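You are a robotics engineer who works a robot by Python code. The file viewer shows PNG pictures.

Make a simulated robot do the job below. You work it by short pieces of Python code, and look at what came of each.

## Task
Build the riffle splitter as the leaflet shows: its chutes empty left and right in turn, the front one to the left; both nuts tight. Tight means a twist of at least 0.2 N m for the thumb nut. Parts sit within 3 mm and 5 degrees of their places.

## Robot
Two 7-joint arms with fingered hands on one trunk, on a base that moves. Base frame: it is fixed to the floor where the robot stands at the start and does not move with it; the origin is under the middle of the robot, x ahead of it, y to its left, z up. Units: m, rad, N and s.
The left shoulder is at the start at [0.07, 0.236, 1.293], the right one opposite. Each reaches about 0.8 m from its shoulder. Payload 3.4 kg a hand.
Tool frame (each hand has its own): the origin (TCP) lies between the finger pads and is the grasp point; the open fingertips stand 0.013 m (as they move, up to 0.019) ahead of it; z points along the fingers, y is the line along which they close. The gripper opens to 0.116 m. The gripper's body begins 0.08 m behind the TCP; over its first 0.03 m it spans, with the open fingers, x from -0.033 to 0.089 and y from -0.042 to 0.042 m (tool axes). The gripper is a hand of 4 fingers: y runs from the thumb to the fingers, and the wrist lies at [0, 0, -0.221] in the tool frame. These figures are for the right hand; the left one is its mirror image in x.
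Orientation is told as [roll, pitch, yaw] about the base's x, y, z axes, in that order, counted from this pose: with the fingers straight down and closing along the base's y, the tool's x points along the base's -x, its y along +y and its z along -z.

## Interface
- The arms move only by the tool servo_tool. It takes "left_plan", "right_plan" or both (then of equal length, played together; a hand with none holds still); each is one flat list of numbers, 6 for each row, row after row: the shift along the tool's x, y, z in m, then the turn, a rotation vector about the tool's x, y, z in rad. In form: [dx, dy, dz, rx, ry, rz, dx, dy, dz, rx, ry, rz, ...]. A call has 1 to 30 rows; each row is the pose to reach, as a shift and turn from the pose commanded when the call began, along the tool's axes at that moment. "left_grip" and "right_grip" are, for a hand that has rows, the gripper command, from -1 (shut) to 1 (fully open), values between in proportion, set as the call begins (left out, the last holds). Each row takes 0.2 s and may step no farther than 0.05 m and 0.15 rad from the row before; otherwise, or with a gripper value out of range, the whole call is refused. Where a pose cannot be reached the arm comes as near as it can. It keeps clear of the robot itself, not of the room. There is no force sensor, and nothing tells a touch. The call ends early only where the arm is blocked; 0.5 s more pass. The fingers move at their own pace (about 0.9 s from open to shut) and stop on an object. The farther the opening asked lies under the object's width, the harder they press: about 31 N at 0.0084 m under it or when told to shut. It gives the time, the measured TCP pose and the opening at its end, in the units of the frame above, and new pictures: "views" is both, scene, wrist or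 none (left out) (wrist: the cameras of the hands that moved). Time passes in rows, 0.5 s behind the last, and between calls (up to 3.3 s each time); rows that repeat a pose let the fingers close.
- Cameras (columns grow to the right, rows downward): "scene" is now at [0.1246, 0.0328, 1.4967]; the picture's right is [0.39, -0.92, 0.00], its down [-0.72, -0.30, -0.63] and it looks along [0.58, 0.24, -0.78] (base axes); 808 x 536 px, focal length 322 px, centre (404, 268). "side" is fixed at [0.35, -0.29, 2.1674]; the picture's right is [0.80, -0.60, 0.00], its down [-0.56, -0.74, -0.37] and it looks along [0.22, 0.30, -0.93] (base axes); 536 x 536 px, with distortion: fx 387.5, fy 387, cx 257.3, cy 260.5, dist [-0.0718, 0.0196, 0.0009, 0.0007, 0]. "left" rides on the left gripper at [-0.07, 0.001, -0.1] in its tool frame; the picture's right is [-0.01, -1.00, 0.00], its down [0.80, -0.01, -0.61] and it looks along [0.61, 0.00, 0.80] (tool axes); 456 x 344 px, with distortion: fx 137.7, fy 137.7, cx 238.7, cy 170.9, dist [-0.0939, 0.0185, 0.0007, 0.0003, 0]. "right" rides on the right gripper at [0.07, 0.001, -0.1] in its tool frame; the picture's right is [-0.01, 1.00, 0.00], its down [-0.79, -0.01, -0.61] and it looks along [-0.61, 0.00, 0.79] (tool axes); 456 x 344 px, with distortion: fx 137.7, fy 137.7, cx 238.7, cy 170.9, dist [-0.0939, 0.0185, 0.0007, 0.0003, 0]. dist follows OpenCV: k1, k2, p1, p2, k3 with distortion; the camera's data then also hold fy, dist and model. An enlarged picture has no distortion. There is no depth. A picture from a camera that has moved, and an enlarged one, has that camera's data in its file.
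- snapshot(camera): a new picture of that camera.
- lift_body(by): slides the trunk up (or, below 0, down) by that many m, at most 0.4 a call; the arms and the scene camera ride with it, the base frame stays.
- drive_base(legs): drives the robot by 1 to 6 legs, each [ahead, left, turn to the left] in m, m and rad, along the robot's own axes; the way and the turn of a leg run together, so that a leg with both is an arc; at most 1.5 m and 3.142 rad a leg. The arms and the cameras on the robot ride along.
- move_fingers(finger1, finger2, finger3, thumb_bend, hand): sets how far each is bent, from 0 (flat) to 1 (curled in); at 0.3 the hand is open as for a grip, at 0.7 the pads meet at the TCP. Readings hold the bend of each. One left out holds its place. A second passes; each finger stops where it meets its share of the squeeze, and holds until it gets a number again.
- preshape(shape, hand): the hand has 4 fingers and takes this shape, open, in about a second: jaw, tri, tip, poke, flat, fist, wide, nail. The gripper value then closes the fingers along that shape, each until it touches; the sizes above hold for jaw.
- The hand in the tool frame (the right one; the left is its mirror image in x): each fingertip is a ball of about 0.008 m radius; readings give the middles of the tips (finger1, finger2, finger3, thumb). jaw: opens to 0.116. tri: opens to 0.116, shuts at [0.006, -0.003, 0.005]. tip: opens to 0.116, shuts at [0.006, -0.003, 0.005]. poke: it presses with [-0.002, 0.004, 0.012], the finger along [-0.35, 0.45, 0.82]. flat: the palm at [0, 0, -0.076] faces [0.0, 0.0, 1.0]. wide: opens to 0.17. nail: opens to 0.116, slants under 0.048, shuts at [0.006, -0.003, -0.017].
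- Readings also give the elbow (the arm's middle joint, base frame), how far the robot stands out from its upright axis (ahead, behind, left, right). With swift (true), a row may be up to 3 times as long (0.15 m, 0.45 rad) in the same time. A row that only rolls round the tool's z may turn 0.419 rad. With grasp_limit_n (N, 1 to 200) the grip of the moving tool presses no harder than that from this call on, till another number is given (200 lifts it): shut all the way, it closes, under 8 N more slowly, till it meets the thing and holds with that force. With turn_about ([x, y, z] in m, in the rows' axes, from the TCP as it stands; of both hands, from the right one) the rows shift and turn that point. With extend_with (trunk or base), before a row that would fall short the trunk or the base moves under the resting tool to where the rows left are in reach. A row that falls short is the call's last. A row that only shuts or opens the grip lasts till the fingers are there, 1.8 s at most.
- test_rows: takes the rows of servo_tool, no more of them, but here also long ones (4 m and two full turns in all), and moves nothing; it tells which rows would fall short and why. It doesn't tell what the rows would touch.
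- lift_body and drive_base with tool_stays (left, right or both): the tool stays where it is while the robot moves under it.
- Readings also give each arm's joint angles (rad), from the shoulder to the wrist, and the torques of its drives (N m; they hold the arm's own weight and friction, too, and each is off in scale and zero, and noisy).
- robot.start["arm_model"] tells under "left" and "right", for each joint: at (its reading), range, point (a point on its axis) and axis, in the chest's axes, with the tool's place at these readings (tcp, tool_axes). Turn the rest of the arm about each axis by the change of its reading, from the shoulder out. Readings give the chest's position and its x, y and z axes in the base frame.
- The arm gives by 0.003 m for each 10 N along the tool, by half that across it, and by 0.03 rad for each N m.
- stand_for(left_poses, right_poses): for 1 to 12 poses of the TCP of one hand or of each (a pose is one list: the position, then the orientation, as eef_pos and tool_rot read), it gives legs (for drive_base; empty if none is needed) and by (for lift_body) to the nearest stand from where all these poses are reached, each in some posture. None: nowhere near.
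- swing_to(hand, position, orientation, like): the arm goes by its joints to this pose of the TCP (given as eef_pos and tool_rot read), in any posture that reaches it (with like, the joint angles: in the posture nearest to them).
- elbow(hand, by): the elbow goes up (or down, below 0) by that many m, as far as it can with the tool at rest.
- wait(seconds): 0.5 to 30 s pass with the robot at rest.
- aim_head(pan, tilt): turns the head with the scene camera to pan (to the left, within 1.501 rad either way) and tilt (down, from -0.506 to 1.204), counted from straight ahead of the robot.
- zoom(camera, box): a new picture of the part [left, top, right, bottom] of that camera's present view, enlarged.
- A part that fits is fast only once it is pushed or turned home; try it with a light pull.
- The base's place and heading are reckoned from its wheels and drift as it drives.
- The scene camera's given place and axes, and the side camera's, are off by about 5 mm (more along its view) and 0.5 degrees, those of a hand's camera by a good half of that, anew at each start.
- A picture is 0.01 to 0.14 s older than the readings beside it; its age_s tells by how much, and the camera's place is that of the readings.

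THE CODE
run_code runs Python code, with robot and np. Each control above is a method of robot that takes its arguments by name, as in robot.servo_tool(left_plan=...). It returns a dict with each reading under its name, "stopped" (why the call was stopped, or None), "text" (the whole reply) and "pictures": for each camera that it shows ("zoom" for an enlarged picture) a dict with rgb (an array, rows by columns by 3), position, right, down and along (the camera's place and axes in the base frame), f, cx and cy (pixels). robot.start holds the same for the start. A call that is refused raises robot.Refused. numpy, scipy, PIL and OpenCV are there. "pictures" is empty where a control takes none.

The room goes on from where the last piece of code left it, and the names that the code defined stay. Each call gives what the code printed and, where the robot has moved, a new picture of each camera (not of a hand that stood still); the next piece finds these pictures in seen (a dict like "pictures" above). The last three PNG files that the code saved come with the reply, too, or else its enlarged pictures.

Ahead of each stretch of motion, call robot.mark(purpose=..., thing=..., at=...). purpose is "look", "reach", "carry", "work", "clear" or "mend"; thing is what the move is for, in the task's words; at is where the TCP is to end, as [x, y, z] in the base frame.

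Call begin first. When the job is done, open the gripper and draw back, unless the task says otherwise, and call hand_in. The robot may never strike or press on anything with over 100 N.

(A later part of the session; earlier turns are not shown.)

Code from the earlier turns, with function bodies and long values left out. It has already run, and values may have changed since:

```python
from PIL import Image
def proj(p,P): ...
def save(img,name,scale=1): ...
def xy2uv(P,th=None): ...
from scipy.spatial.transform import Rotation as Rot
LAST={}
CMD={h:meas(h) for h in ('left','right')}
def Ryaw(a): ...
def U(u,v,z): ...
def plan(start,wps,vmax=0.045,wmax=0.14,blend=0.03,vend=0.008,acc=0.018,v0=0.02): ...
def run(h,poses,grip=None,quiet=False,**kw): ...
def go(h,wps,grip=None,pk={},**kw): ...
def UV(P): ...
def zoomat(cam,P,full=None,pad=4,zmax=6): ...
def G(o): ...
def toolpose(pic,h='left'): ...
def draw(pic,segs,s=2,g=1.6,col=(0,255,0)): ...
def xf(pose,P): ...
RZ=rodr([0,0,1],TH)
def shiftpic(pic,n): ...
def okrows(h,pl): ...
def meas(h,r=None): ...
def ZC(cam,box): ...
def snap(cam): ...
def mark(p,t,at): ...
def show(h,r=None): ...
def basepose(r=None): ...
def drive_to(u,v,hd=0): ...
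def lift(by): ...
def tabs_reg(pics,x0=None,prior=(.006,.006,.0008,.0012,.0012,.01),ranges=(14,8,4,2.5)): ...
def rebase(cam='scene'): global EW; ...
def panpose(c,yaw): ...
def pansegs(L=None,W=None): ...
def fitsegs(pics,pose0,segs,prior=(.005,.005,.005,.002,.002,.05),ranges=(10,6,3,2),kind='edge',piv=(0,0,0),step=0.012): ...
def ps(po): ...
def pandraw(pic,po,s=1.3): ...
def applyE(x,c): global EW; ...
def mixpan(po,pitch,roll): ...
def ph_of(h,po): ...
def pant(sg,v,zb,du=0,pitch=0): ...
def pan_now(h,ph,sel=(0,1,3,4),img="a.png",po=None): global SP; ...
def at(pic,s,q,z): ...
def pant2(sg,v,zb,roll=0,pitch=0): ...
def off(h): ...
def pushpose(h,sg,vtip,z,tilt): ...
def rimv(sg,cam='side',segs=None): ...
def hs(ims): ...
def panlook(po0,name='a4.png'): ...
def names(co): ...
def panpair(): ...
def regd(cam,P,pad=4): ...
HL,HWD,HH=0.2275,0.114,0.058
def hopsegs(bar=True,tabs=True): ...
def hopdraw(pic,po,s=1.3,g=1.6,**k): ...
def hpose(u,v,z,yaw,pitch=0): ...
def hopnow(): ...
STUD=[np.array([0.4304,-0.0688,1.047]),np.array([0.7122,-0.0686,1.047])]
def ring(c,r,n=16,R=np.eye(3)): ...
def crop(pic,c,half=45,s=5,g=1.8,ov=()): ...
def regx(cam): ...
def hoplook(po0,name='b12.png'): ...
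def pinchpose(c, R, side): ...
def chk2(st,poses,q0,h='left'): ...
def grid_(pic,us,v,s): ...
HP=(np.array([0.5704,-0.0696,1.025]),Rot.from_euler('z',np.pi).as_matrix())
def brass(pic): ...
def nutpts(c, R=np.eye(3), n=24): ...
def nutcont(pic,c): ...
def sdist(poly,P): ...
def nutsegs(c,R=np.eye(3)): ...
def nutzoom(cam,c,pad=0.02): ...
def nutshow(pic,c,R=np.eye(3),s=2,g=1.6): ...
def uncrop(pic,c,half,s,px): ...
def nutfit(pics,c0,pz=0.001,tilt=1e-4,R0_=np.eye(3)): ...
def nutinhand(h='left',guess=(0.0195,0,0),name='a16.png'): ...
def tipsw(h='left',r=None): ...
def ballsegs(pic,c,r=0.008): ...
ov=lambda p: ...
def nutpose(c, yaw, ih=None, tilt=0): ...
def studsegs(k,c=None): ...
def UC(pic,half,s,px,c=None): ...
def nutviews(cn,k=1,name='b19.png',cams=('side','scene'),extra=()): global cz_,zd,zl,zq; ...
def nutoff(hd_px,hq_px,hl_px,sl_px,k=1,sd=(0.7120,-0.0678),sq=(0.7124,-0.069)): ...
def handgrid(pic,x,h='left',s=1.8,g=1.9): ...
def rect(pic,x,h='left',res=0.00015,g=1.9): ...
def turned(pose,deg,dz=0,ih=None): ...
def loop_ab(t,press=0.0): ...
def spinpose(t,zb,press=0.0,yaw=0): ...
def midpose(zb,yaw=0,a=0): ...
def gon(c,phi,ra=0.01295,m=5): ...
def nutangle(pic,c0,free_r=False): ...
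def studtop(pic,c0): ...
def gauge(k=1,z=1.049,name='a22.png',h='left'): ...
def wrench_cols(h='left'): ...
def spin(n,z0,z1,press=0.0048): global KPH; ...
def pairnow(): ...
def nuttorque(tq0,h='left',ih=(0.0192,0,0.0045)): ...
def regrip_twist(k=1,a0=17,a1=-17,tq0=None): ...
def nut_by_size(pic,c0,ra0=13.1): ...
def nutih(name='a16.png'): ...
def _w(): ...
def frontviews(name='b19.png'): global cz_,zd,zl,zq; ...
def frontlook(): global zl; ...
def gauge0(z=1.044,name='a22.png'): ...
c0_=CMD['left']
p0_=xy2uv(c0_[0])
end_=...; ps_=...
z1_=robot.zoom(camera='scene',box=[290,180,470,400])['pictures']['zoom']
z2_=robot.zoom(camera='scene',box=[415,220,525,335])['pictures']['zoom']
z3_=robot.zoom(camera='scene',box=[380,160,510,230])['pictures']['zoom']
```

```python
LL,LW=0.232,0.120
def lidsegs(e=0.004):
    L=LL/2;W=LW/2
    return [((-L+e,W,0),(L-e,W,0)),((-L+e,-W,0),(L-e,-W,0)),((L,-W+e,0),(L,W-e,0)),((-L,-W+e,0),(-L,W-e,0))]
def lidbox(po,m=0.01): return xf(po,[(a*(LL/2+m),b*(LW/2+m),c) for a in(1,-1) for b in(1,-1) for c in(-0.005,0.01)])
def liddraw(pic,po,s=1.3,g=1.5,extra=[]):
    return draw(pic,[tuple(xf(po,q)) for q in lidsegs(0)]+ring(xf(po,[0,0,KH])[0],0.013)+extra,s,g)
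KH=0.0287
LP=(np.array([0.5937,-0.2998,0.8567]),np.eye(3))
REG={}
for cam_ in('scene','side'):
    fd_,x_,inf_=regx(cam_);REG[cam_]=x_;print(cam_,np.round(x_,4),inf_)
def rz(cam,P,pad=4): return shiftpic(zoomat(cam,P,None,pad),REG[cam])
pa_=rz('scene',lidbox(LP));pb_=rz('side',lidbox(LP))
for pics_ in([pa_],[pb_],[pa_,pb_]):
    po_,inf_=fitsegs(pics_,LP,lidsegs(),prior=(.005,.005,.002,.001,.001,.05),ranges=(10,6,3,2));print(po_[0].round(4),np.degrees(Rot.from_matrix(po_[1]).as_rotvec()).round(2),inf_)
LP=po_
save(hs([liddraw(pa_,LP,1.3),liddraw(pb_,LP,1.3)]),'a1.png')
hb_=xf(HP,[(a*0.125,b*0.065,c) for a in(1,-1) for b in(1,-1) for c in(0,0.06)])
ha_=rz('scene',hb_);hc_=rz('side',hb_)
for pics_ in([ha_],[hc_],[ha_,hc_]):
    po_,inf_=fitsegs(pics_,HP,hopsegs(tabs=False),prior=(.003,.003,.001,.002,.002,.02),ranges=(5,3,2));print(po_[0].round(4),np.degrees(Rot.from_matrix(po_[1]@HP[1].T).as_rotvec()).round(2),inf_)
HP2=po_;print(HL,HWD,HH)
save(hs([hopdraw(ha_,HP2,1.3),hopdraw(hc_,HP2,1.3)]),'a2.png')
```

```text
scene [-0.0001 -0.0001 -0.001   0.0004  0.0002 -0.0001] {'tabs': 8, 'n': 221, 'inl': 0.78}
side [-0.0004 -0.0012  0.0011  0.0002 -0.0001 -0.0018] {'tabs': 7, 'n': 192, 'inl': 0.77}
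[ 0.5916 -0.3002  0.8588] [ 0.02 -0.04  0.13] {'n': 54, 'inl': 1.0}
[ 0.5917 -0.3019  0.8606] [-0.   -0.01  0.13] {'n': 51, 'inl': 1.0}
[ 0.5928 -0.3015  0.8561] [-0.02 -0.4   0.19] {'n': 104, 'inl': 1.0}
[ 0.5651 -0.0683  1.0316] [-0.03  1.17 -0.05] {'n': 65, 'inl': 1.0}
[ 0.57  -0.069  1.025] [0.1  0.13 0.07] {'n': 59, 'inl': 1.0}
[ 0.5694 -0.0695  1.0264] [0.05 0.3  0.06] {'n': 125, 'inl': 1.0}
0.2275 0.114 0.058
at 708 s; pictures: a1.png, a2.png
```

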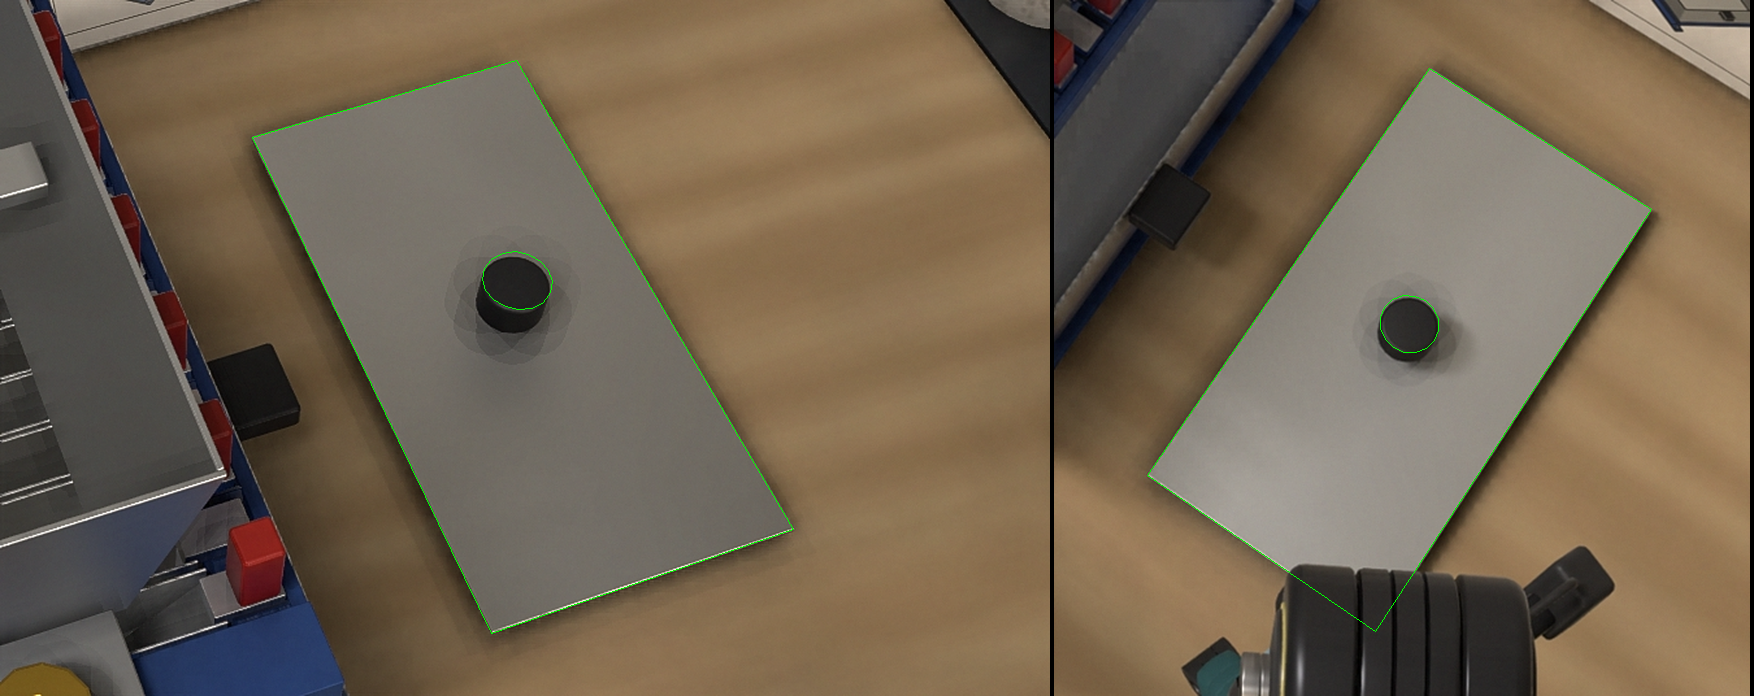

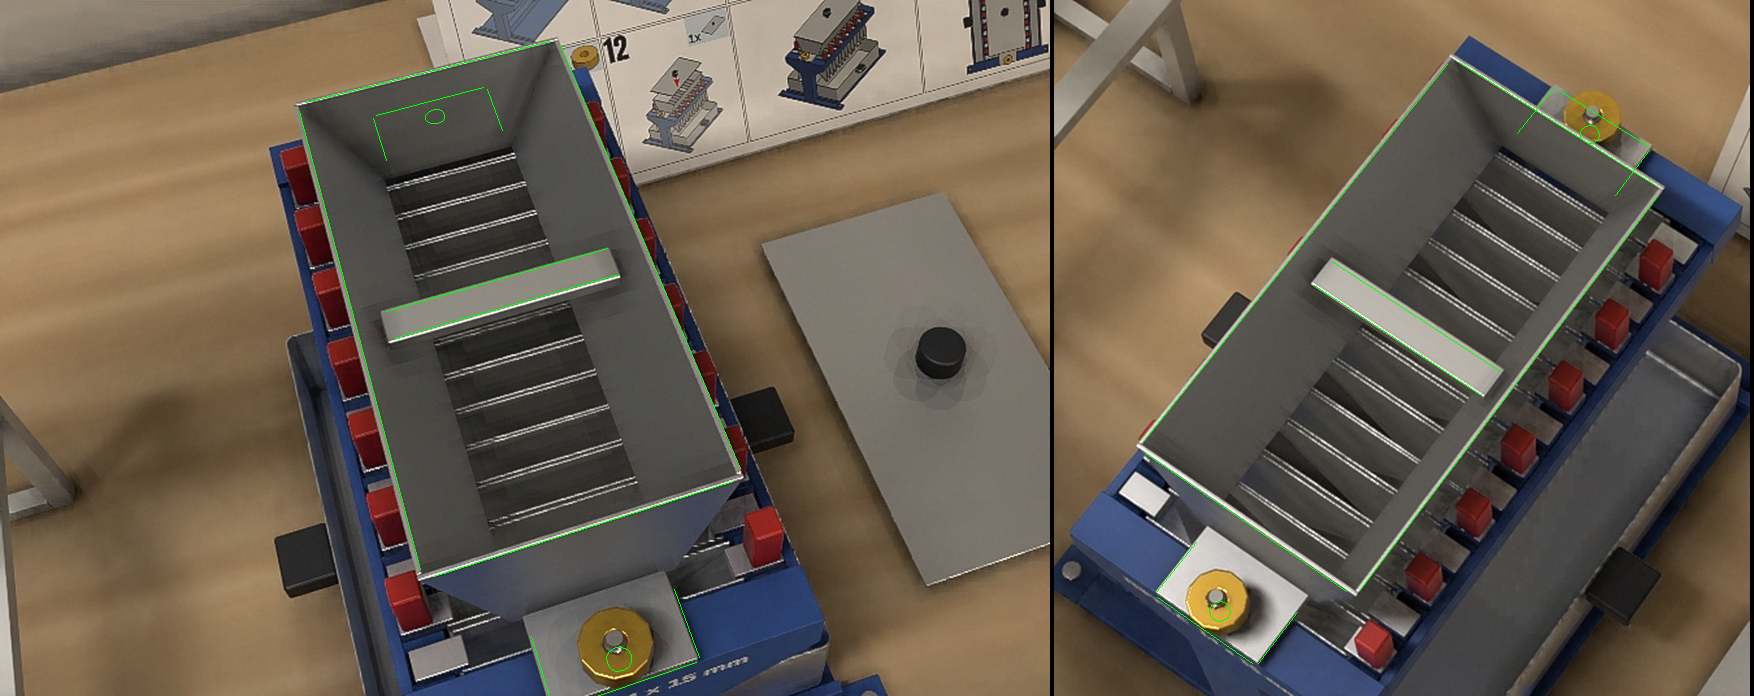

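```python
ims_=[]
for k_ in(0,1):
    pic_=rz('side',[STUD[k_]+[a*0.02,b*0.02,c] for a in(1,-1) for b in(1,-1) for c in(-0.015,0.005)])
    c_,phi_,ra_,q_=nutangle(pic_,np.array([*STUD[k_][:2],1.0425]))
    print(k_,c_.round(4),round(phi_,1),round(ra_,2),round(q_,2),xy2uv(pic_['position']))
    q0_=proj(pic_,UV([STUD[k_]+[0,0,-0.004]]))[0].astype(int)
    ims_.append(np.array(Image.fromarray(np.clip(pic_['rgb'][max(0,q0_[1]-60):q0_[1]+60,max(0,q0_[0]-60):q0_[0]+60]*1.1,0,255).astype(np.uint8)).resize((720,720),Image.LANCZOS)))
save(hs(ims_),'a1.png')
KH=0.026
KN=np.array([0.5925,-0.3010,0.8755])
RL=Ryaw(np.pi)
gp_=pinchpose(KN,RL,+1);print(xy2uv(gp_[0]),xy2uv(CMD['right'][0]));show('right')
pre_=(gp_[0]+[0,0,0.035],RL)
ps_=plan(CMD['right'],[(U(0.53,-0.315,1.0),Ryaw(np.radians(175))),pre_])
okrows('right',ps_+plan(pre_,[gp_,(gp_[0]+[0,0,0.245],RL),(U(0.552,-0.069,1.135),RL),(U(0.552,-0.069,1.105),RL)]));print(len(ps_))
```

```text
0 [ 0.4298 -0.0684  1.0425] 26.5 13.06 0.46 [ 0.2363 -0.3849  2.1711]
1 [ 0.7132 -0.069   1.0425] 4.1 13.03 0.24 [ 0.2363 -0.3849  2.1711]
[ 0.5737 -0.301   0.88  ] [ 0.391  -0.3861  1.0968]
right t 707.7 uvz [ 0.3877 -0.3838  1.0982] rot [0.001 0.006 2.81 ] err mm [-3.3  2.2  1.4] rerr [-0.001 -0.006  0.003] open 0.0497 q [ 1.69  1.44 -1.65  2.32 -1.54  1.59 -0.7 ] chestz 1.3087
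8
at 708 s; pictures: scene, side, a1.png
```

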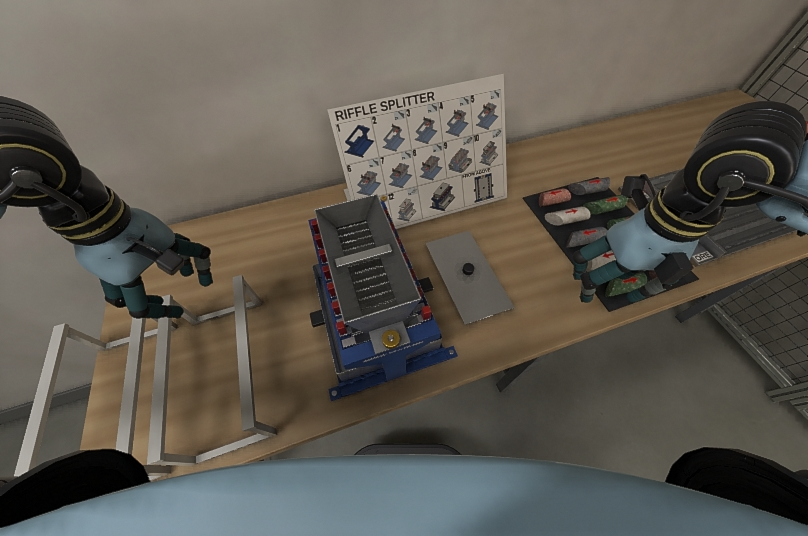

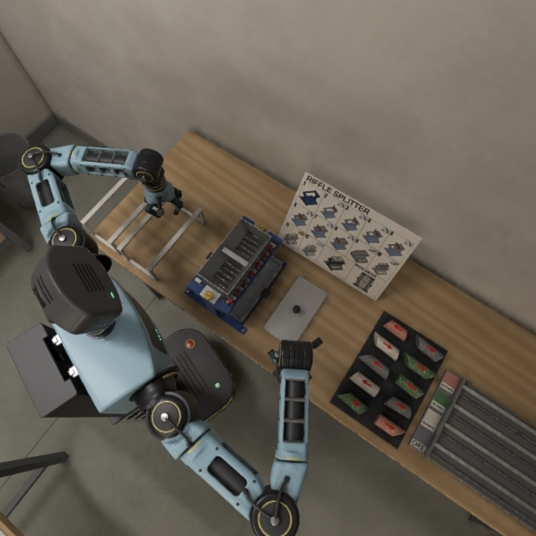

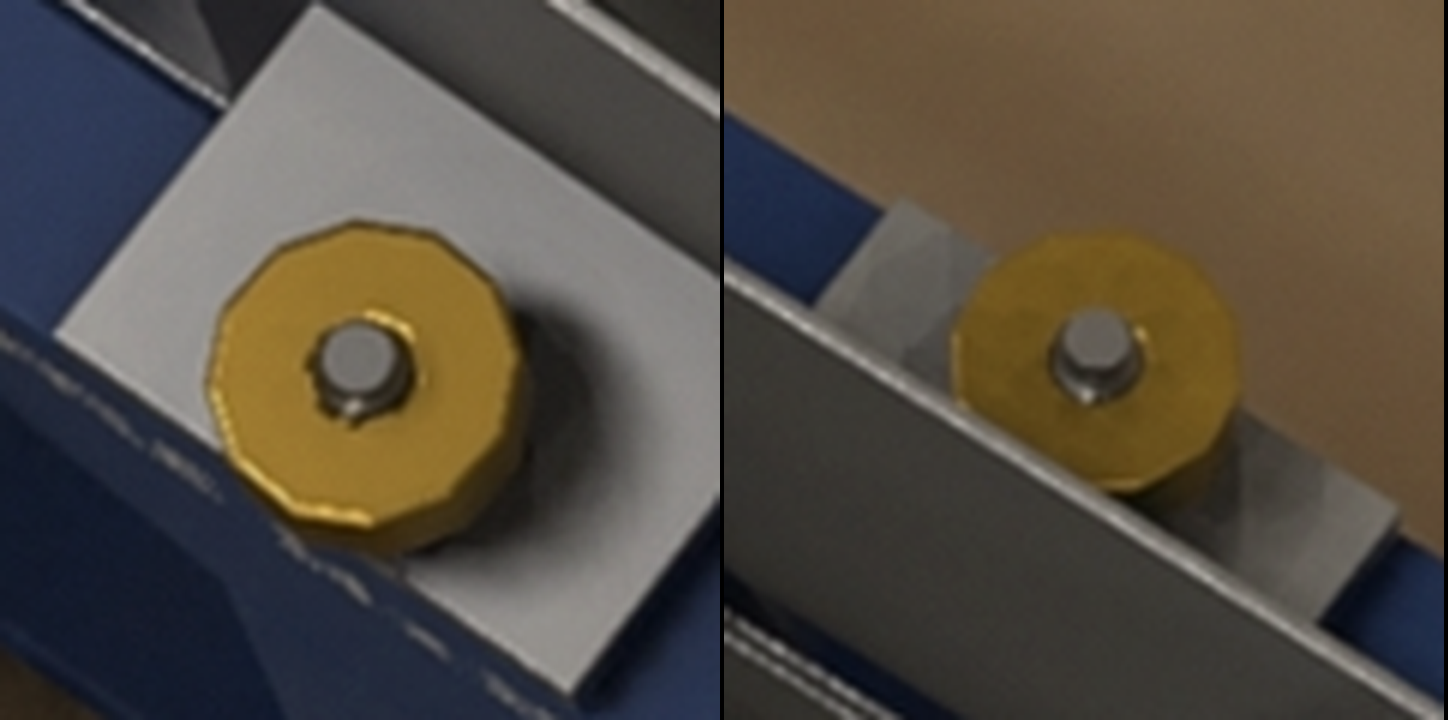

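```python
o_=RZ@np.array([0.004,-0.001,-0.0015])
pre_=(gp_[0]+o_+[0,0,0.028],RL)
mark('reach','lid',gp_[0])
go('right',[(U(0.54,-0.312,0.99),Ryaw(np.radians(176))),pre_],pk=dict(blend=0.06))
t_=tipsw('right');print(t_,LAST['right_fingertips'])
zr=zoomat('right',[KN+[a*0.03,b*0.05,c] for a in(1,-1) for b in(1,-1) for c in(-0.02,0.04)])
zs_=rz('scene',[KN+[a*0.04,b*0.05,c] for a in(1,-1) for b in(1,-1) for c in(-0.02,0.06)])
ex_=ring(KN+[0,0,0.007],0.013)+sum([ring(t,0.008) for t in t_],[])
save(hs([draw(zr,ex_,1.8,1.5),draw(zs_,ex_,1.2,1.5)]),'a1.png')
```

```text
right t 709.9 uvz [ 0.5765 -0.2977  0.9087] rot [-0.002  0.003 -3.14 ] err mm [-1.2  4.3  2.2] rerr [ 0.003 -0.002  0.002] open 0.0497 q [ 1.36  0.55 -1.83  1.43 -1.71  1.18 -0.97] chestz 1.3062
[[ 0.5954 -0.3312  0.9035]
 [ 0.5572 -0.3308  0.9038]
 [ 0.5565 -0.2641  0.9036]
 [ 0.5956 -0.2656  0.9044]] [[0.0189, 0.0335, 0.0052], [-0.0193, 0.0331, 0.0048], [-0.0199, -0.0336, 0.0051], [0.0192, -0.0321, 0.0044]]
at 710 s; pictures: scene, right, side, a1.png
```

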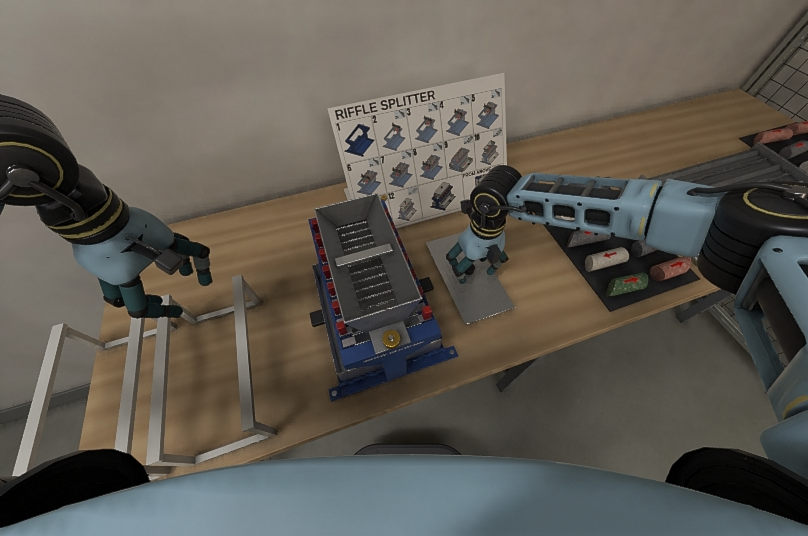

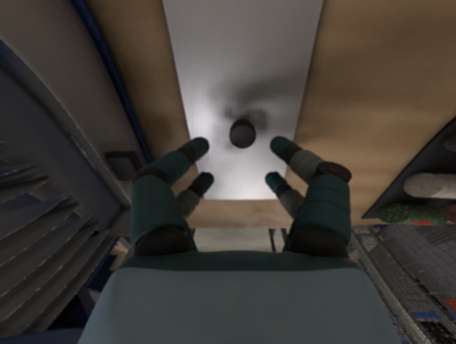

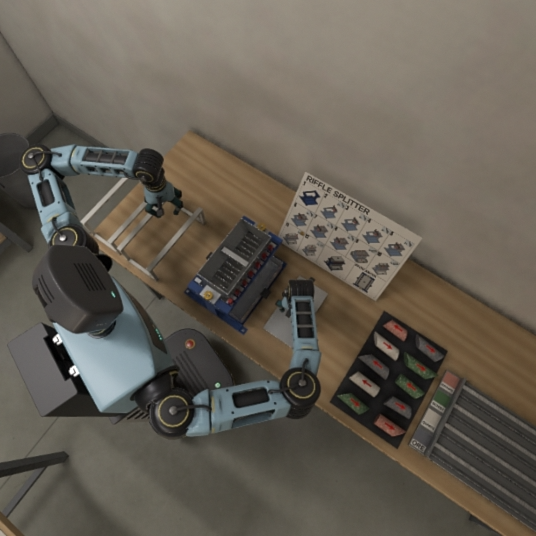

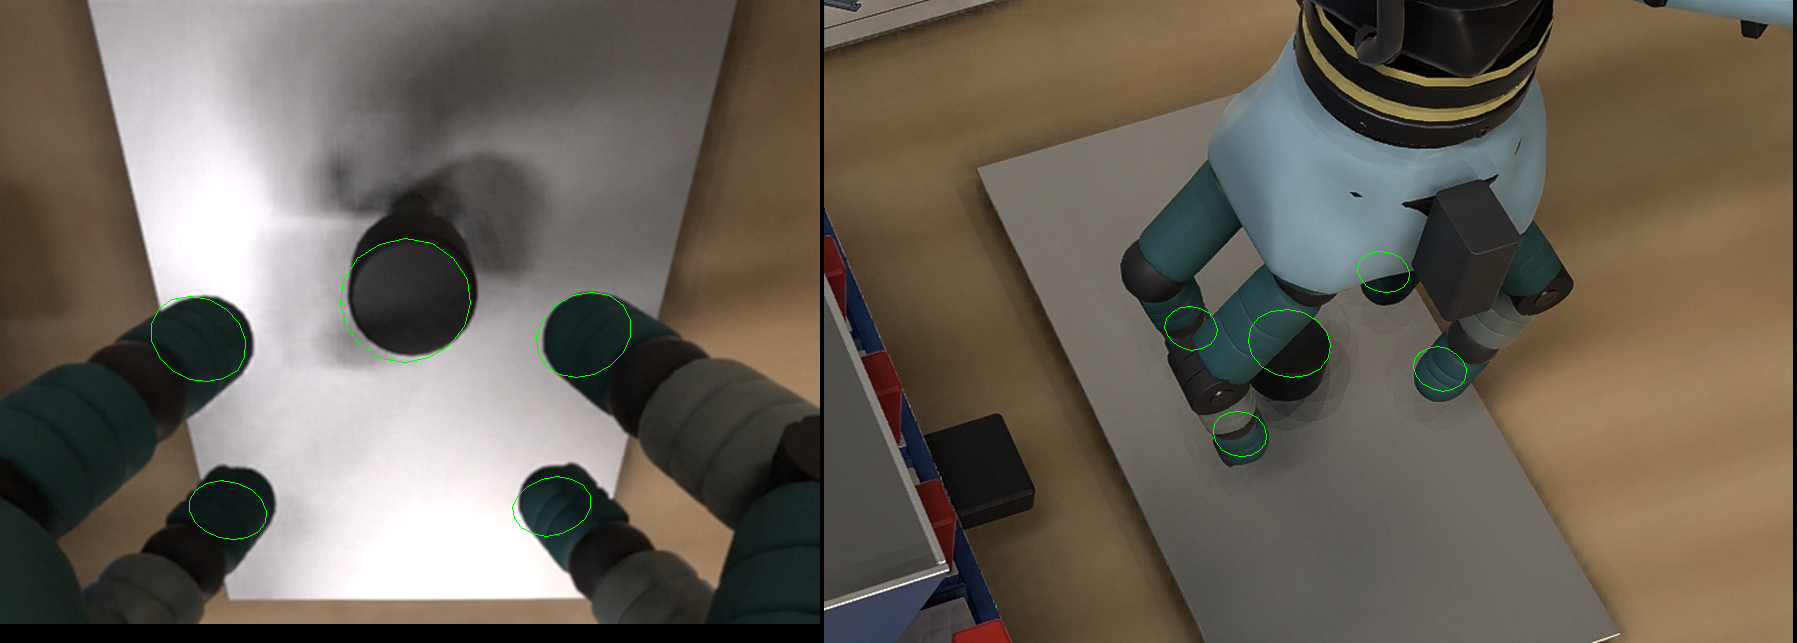

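```python
zr2=zoomat('right',lidbox(LP,0.0),pad=6)
po_,inf_=fitsegs([zr2,zr],LP,lidsegs(),prior=(.005,.005,.005,.004,.004,.05),ranges=(10,6,3,2));print(po_[0].round(4),np.degrees(Rot.from_matrix(po_[1]).as_rotvec()).round(2),inf_)
print(xy2uv(toolpose(zr2,'right')[0]),xy2uv(meas('right')[0]))
for z_ in(0.8825,0.885): print(at(zr,1.8,(411,298),z_),at(zr,1.8,(349,298),z_),at(zr,1.8,(474,298),z_))
save(liddraw(zr2,po_,2.4,1.2),'a1.png');LPR=po_
```

```text
[ 0.5925 -0.3024  0.8577] [-0.03 -0.3   0.12] {'n': 61, 'inl': 1.0}
[ 0.5764 -0.2983  0.9082] [ 0.5765 -0.2977  0.9087]
[ 0.5938 -0.3021  0.8825] [ 0.5939 -0.2898  0.8825] [ 0.5937 -0.3146  0.8825]
[ 0.5948 -0.302   0.885 ] [ 0.5949 -0.29    0.885 ] [ 0.5947 -0.3143  0.885 ]
at 710 s; pictures: a1.png
```

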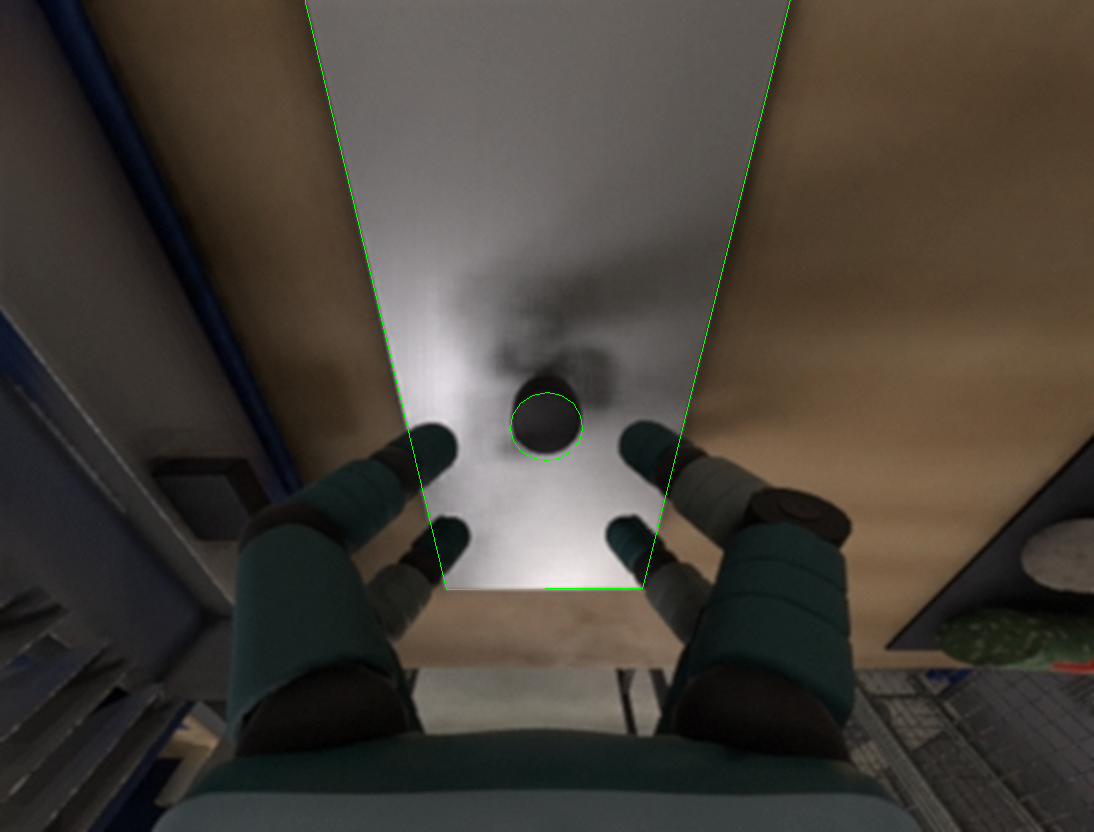

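```python
c0_=CMD['right'];d_=RZ@np.array([-0.0018,-0.003,0])
go('right',[(c0_[0]+d_+[0,0,-0.018],RL),(c0_[0]+d_+[0,0,-0.028],RL)],grip=G(0.042),pk=dict(v0=0.01,vend=0.004,blend=0.01))
t_=tipsw('right');print(t_,(t_[0]+t_[3])/2)
zr=zoomat('right',[KN+[a*0.03,b*0.05,c] for a in(1,-1) for b in(1,-1) for c in(-0.02,0.02)])
zr2=zoomat('right',lidbox(LP,0.0),pad=6)
po_,inf_=fitsegs([zr2,zr],LPR,lidsegs(),prior=(.005,.005,.005,.004,.004,.05),ranges=(10,6,3,2));print(po_[0].round(4),np.degrees(Rot.from_matrix(po_[1]).as_rotvec()).round(2),inf_,xy2uv(toolpose(zr,'right')[0]))
zs_=rz('scene',[KN+[a*0.04,b*0.05,c] for a in(1,-1) for b in(1,-1) for c in(-0.02,0.04)])
ex_=ring(np.array([0.5937,-0.3017,0.8837]),0.0123)+sum([ring(t,0.008) for t in t_],[])
save(hs([draw(zr,ex_,1.8,1.5),draw(zs_,ex_,1.2,1.5)]),'a1.png')
```

```text
right t 710.9 uvz [ 0.5745 -0.3021  0.8804] rot [ 0.     0.005 -3.14 ] err mm [-1.4  2.9  1.9] rerr [ 0.002 -0.005  0.002] open 0.0411 q [ 1.31  0.53 -1.84  1.38 -1.73  1.13 -0.99] chestz 1.3062
[[ 0.5935 -0.3299  0.8748]
 [ 0.5556 -0.3316  0.8749]
 [ 0.5555 -0.2731  0.8759]
 [ 0.5934 -0.2738  0.8763]] [ 0.5934 -0.3018  0.8755]
[ 0.5938 -0.3011  0.8589] [-0.03 -0.26  0.06] {'n': 46, 'inl': 1.0} [ 0.5743 -0.3018  0.8818]
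at 711 s; pictures: scene, right, side, a1.png
```

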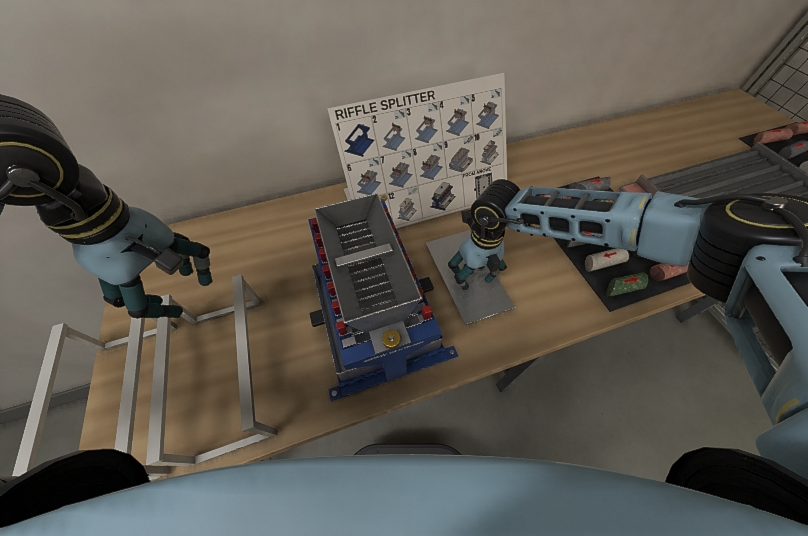

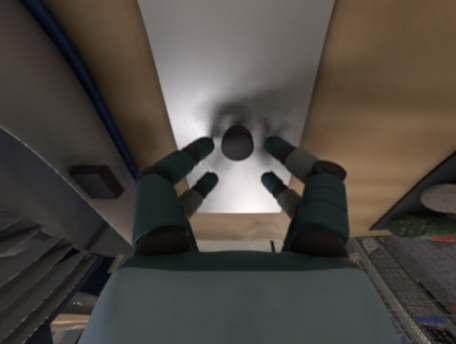

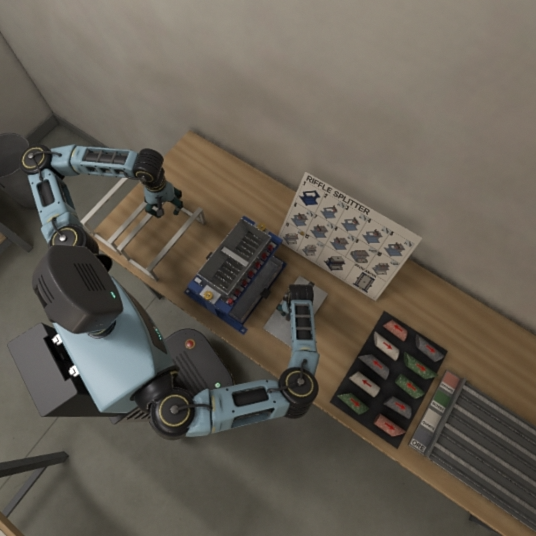

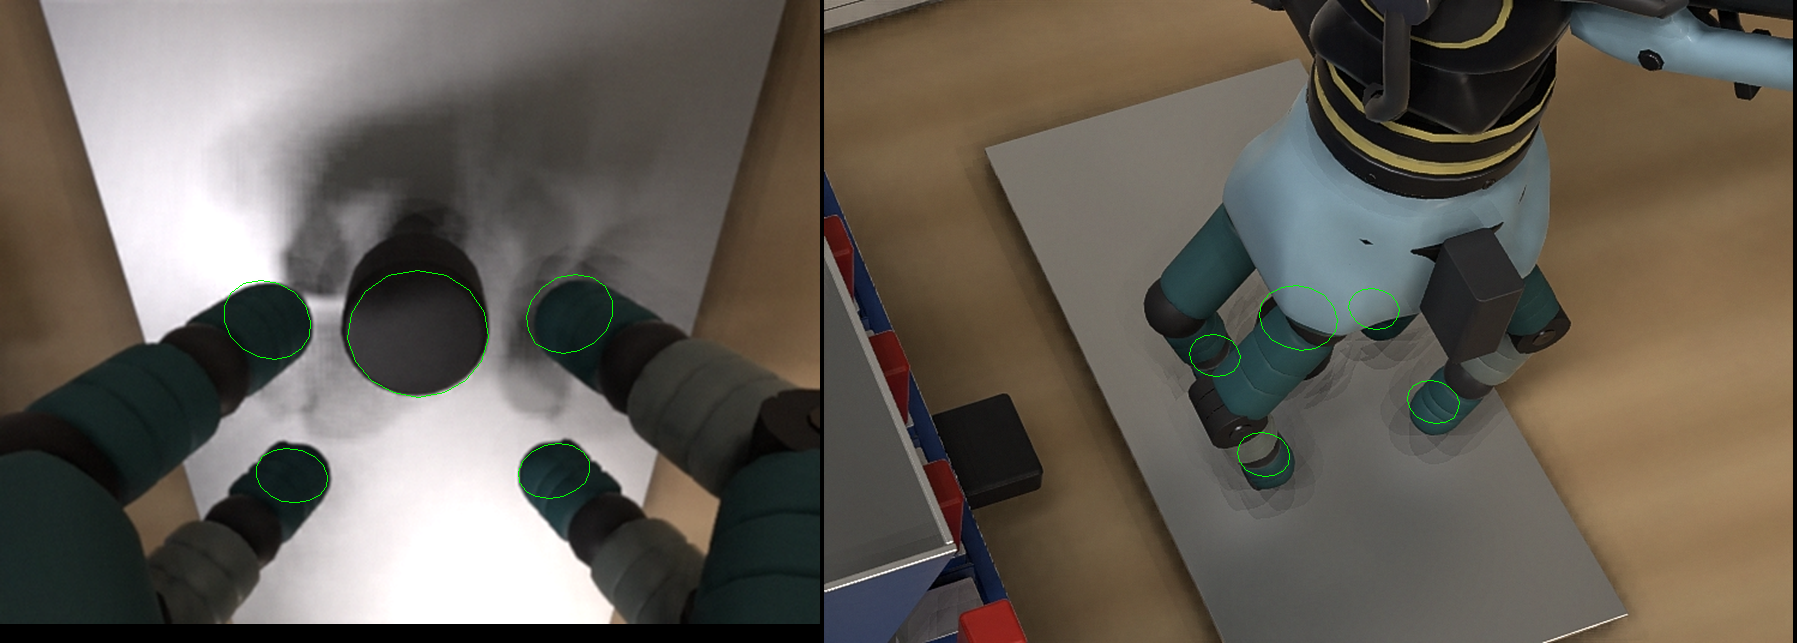

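```python
c0_=CMD['right']
mark('carry','lid',U(0.552,-0.069,1.108))
run('right',[c0_]*8+[(c0_[0]+[0,0,d_],RL) for d_ in(0.003,0.010,0.021,0.033,0.04)],grip=-1)
print(LAST['right_fingertips'])
def lidwrist(po0,prior=(.004,.004,.004,.05,.08,.05),ranges=(14,8,4,2)):
    z=zoomat('right',lidbox(po0,0.0),pad=6);z2=zoomat('right',xf(po0,[(-LL/2-0.005,b*0.065,0) for b in(1,-1)]+[(-0.02,b*0.065,0) for b in(1,-1)]),pad=4)
    po,inf=fitsegs([z,z2],po0,lidsegs(),prior=prior,ranges=ranges,piv=(0,0,0.018))
    p,R=toolpose(z,'right');print('wrist fit',po[0].round(4),np.degrees(Rot.from_matrix(po[1]).as_rotvec()).round(2),inf,'tcp',xy2uv(p))
    return po,z
g_=(np.array([0.5935,-0.3015,0.858+0.039]),np.eye(3))
po_,zr2=lidwrist(g_)
save(liddraw(zr2,po_,2.4,1.2),'a1.png')
```

```text
right t 714.6 uvz [ 0.5749 -0.3016  0.9201] rot [ 0.     0.005 -3.14 ] err mm [-1.   3.4  1.6] rerr [ 0.002 -0.005  0.002] open 0.0164 q [ 1.38  0.58 -1.82  1.48 -1.71  1.2  -0.96] chestz 1.3062
[[0.0182, 0.0161, 0.0042], [-0.0189, 0.0042, 0.0033], [-0.0193, -0.0053, 0.0038], [0.0194, -0.019, 0.0031]]
wrist fit [ 0.5944 -0.3008  0.8985] [0.26 0.44 0.33] {'n': 46, 'inl': 1.0} tcp [ 0.574  -0.301   0.9204]
at 715 s; pictures: scene, right, side, a1.png
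```

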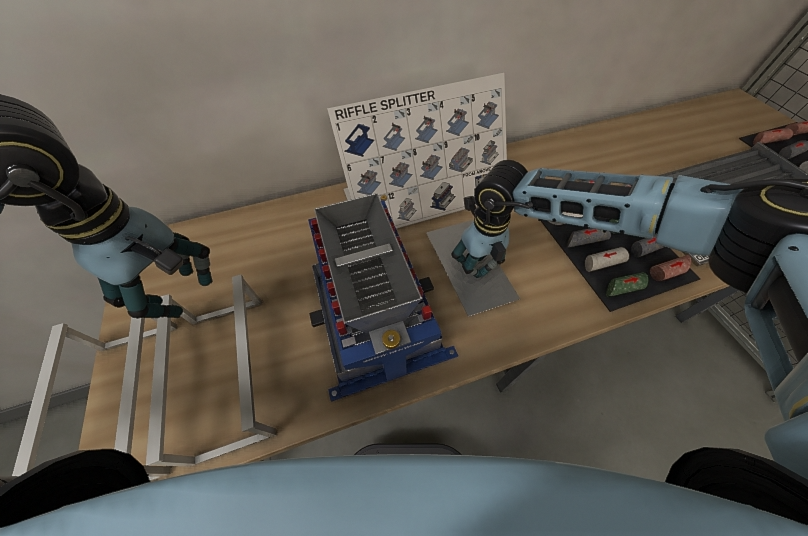

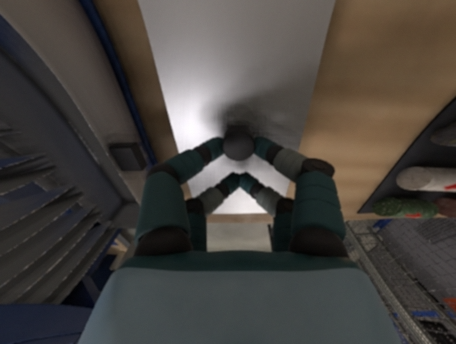

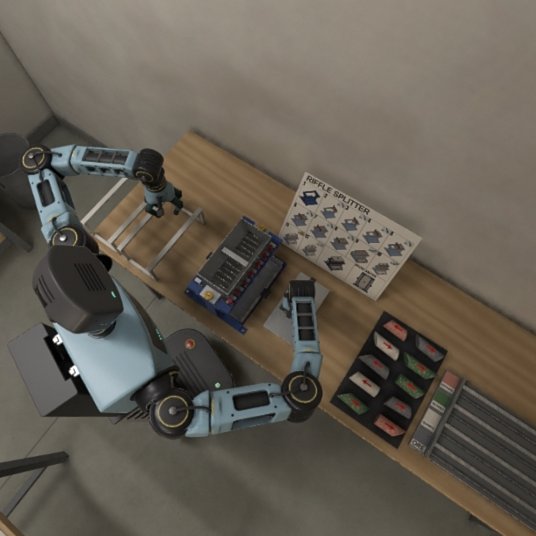

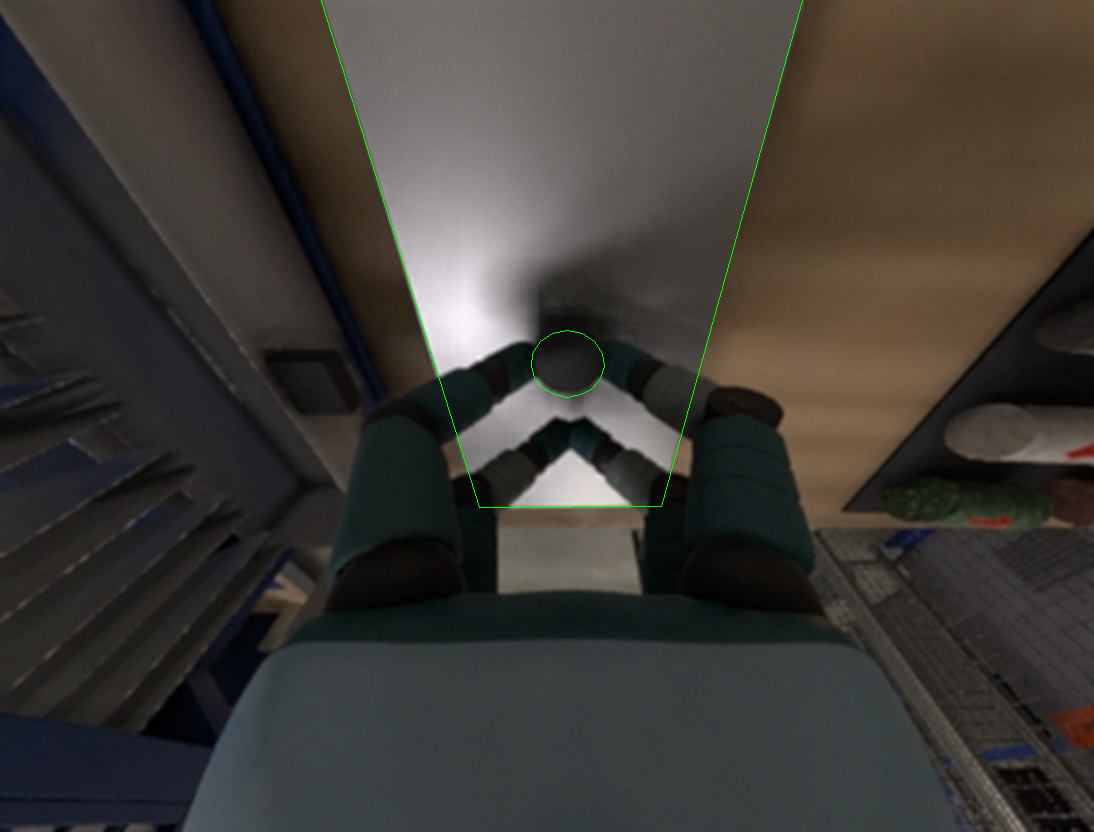

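```python
wps_=[(U(0.572,-0.292,1.06),RL),(U(0.562,-0.24,1.14),RL),(U(0.554,-0.11,1.138),RL),(U(0.5535,-0.072,1.122),RL)]
ps_=plan(CMD['right'],wps_,blend=0.06,vend=0.005,acc=0.012,v0=0.012);okrows('right',ps_);print(len(ps_))
run('right',ps_)
p_,R_=meas('right');g_=(xy2uv(p_)+[0.020,0,-0.022],np.eye(3))
poW_,zr2=lidwrist(g_)
for cam_ in('scene','side'):
    fd_,x_,inf_=regx(cam_);print(cam_,np.round(x_,4),inf_,np.round(x_-REG[cam_],4))
g_=(poW_[0]+[-0.001,0,-0.002],poW_[1])
pa_=rz('scene',lidbox(g_));pb_=rz('side',lidbox(g_))
for pics_ in([pa_],[pb_],[pa_,pb_]):
    po_,inf_=fitsegs(pics_,g_,lidsegs(),prior=(.005,.005,.002,.01,.01,.05),ranges=(10,6,3,2));print(po_[0].round(4),np.degrees(Rot.from_matrix(po_[1]).as_rotvec()).round(2),inf_)
hx_=[tuple(xf(HP2,q[:2])) for q in hopsegs(bar=False,tabs=True)]
save(hs([liddraw(pa_,po_,1.3,extra=hx_[4:]),liddraw(pb_,po_,1.3,extra=hx_[4:])]),'a1.png')
```

```text
12
right t 717.4 uvz [ 0.5496 -0.0684  1.1226] rot [ 0.001  0.003 -3.138] err mm [-3.9  3.6  0.6] rerr [-0.    -0.003  0.004] open 0.0164 q [ 1.71  0.12 -1.61  1.59 -1.44  1.54 -0.43] chestz 1.3103
wrist fit [ 0.5711 -0.0673  1.1008] [0.84 0.86 0.24] {'n': 44, 'inl': 1.0} tcp [ 0.5498 -0.0671  1.1227]
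scene [-0.0001  0.0001 -0.0009 -0.0001  0.0001  0.0011] {'tabs': 2, 'n': 122, 'inl': 0.8} [ 0.0001  0.0002  0.0001 -0.0005 -0.0001  0.0012]
side [-0.0002 -0.0011  0.0011  0.0001  0.     -0.0019] {'tabs': 4, 'n': 128, 'inl': 0.73} [ 0.0001  0.      0.     -0.0001  0.0001 -0.0001]
[ 0.5684 -0.0671  1.1022] [0.63 0.62 0.08] {'n': 49, 'inl': 1.0}
[ 0.5693 -0.0669  1.1006] [ 0.46  0.3  -0.08] {'n': 44, 'inl': 1.0}
[ 0.5689 -0.0671  1.1017] [0.48 0.49 0.06] {'n': 93, 'inl': 1.0}
at 717 s; pictures: scene, right, side, a1.png
```

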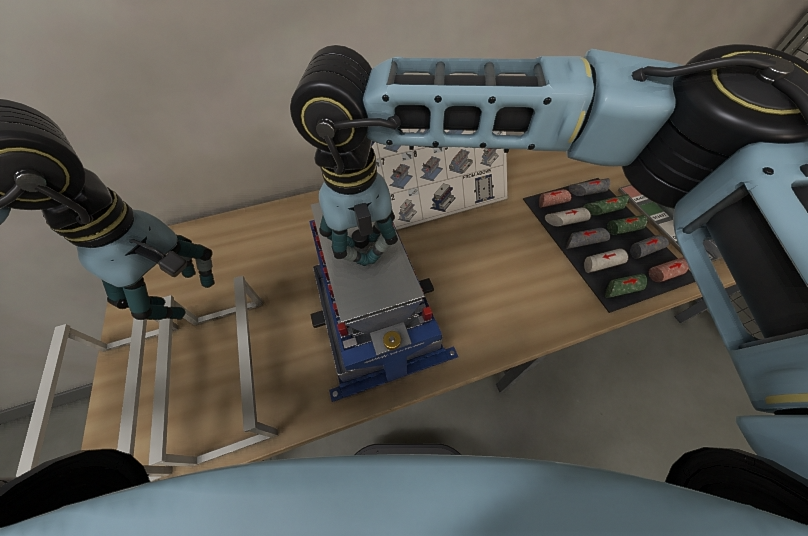

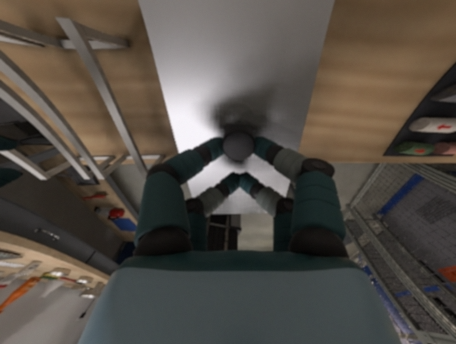

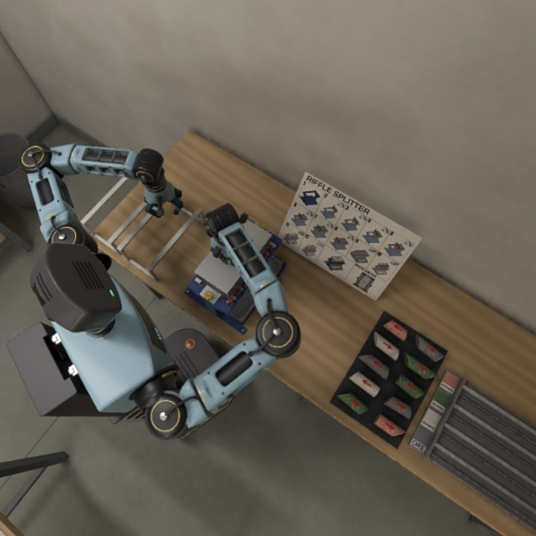

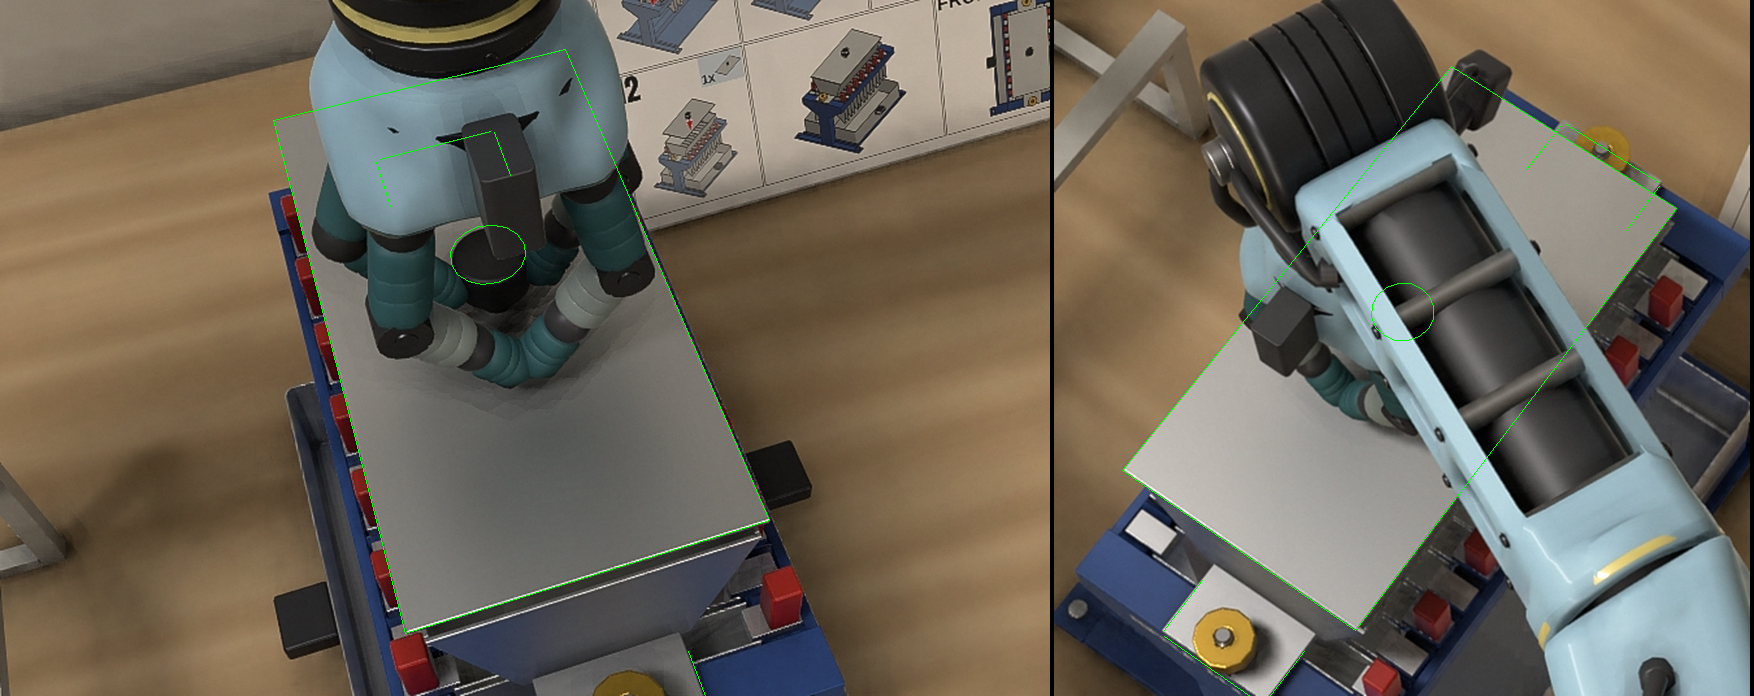

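```python
def lidnow(g0,name='a1.png',prior=(.004,.004,.002,.01,.01,.03)):
    pa=rz('scene',lidbox(g0));pb=rz('side',lidbox(g0))
    for pics in([pa],[pb],[pa,pb]):
        po,inf=fitsegs(pics,g0,lidsegs(),prior=prior,ranges=(8,5,3,2));print(po[0].round(4),np.degrees(Rot.from_matrix(po[1]).as_rotvec()).round(2),inf)
    if name: save(hs([liddraw(pa,po,1.3),liddraw(pb,po,1.3)]),name)
    return po
c0_=CMD['right'];d_=RZ@np.array([0.0012,-0.0018,0])
run('right',[(c0_[0]+d_*f_+[0,0,-z_],RL) for f_,z_ in((0.5,0.003),(1,0.0065),(1,0.0085))])
po_=lidnow((po_[0]+[0.001,-0.002,-0.0085],po_[1]));print(LAST['right_joint torques']);TQR_=np.array(LAST['right_joint torques'])
```

```text
right t 718.4 uvz [ 0.5505 -0.0689  1.1147] rot [-0.001  0.005 -3.138] err mm [-4.2  4.9  1.2] rerr [ 0.002 -0.004  0.004] open 0.0164 q [ 1.7   0.12 -1.62  1.6  -1.45  1.53 -0.43] chestz 1.3103
[ 0.5692 -0.0688  1.0941] [0.73 0.57 0.12] {'n': 48, 'inl': 1.0}
[ 0.5698 -0.0687  1.0937] [ 0.54  0.33 -0.04] {'n': 48, 'inl': 1.0}
[ 0.5696 -0.0689  1.094 ] [0.53 0.44 0.05] {'n': 93, 'inl': 1.0}
[12.67, 1.64, 6.77, -1.17, -0.13, -0.01, -0.03]
at 718 s; pictures: scene, right, side, a1.png
```

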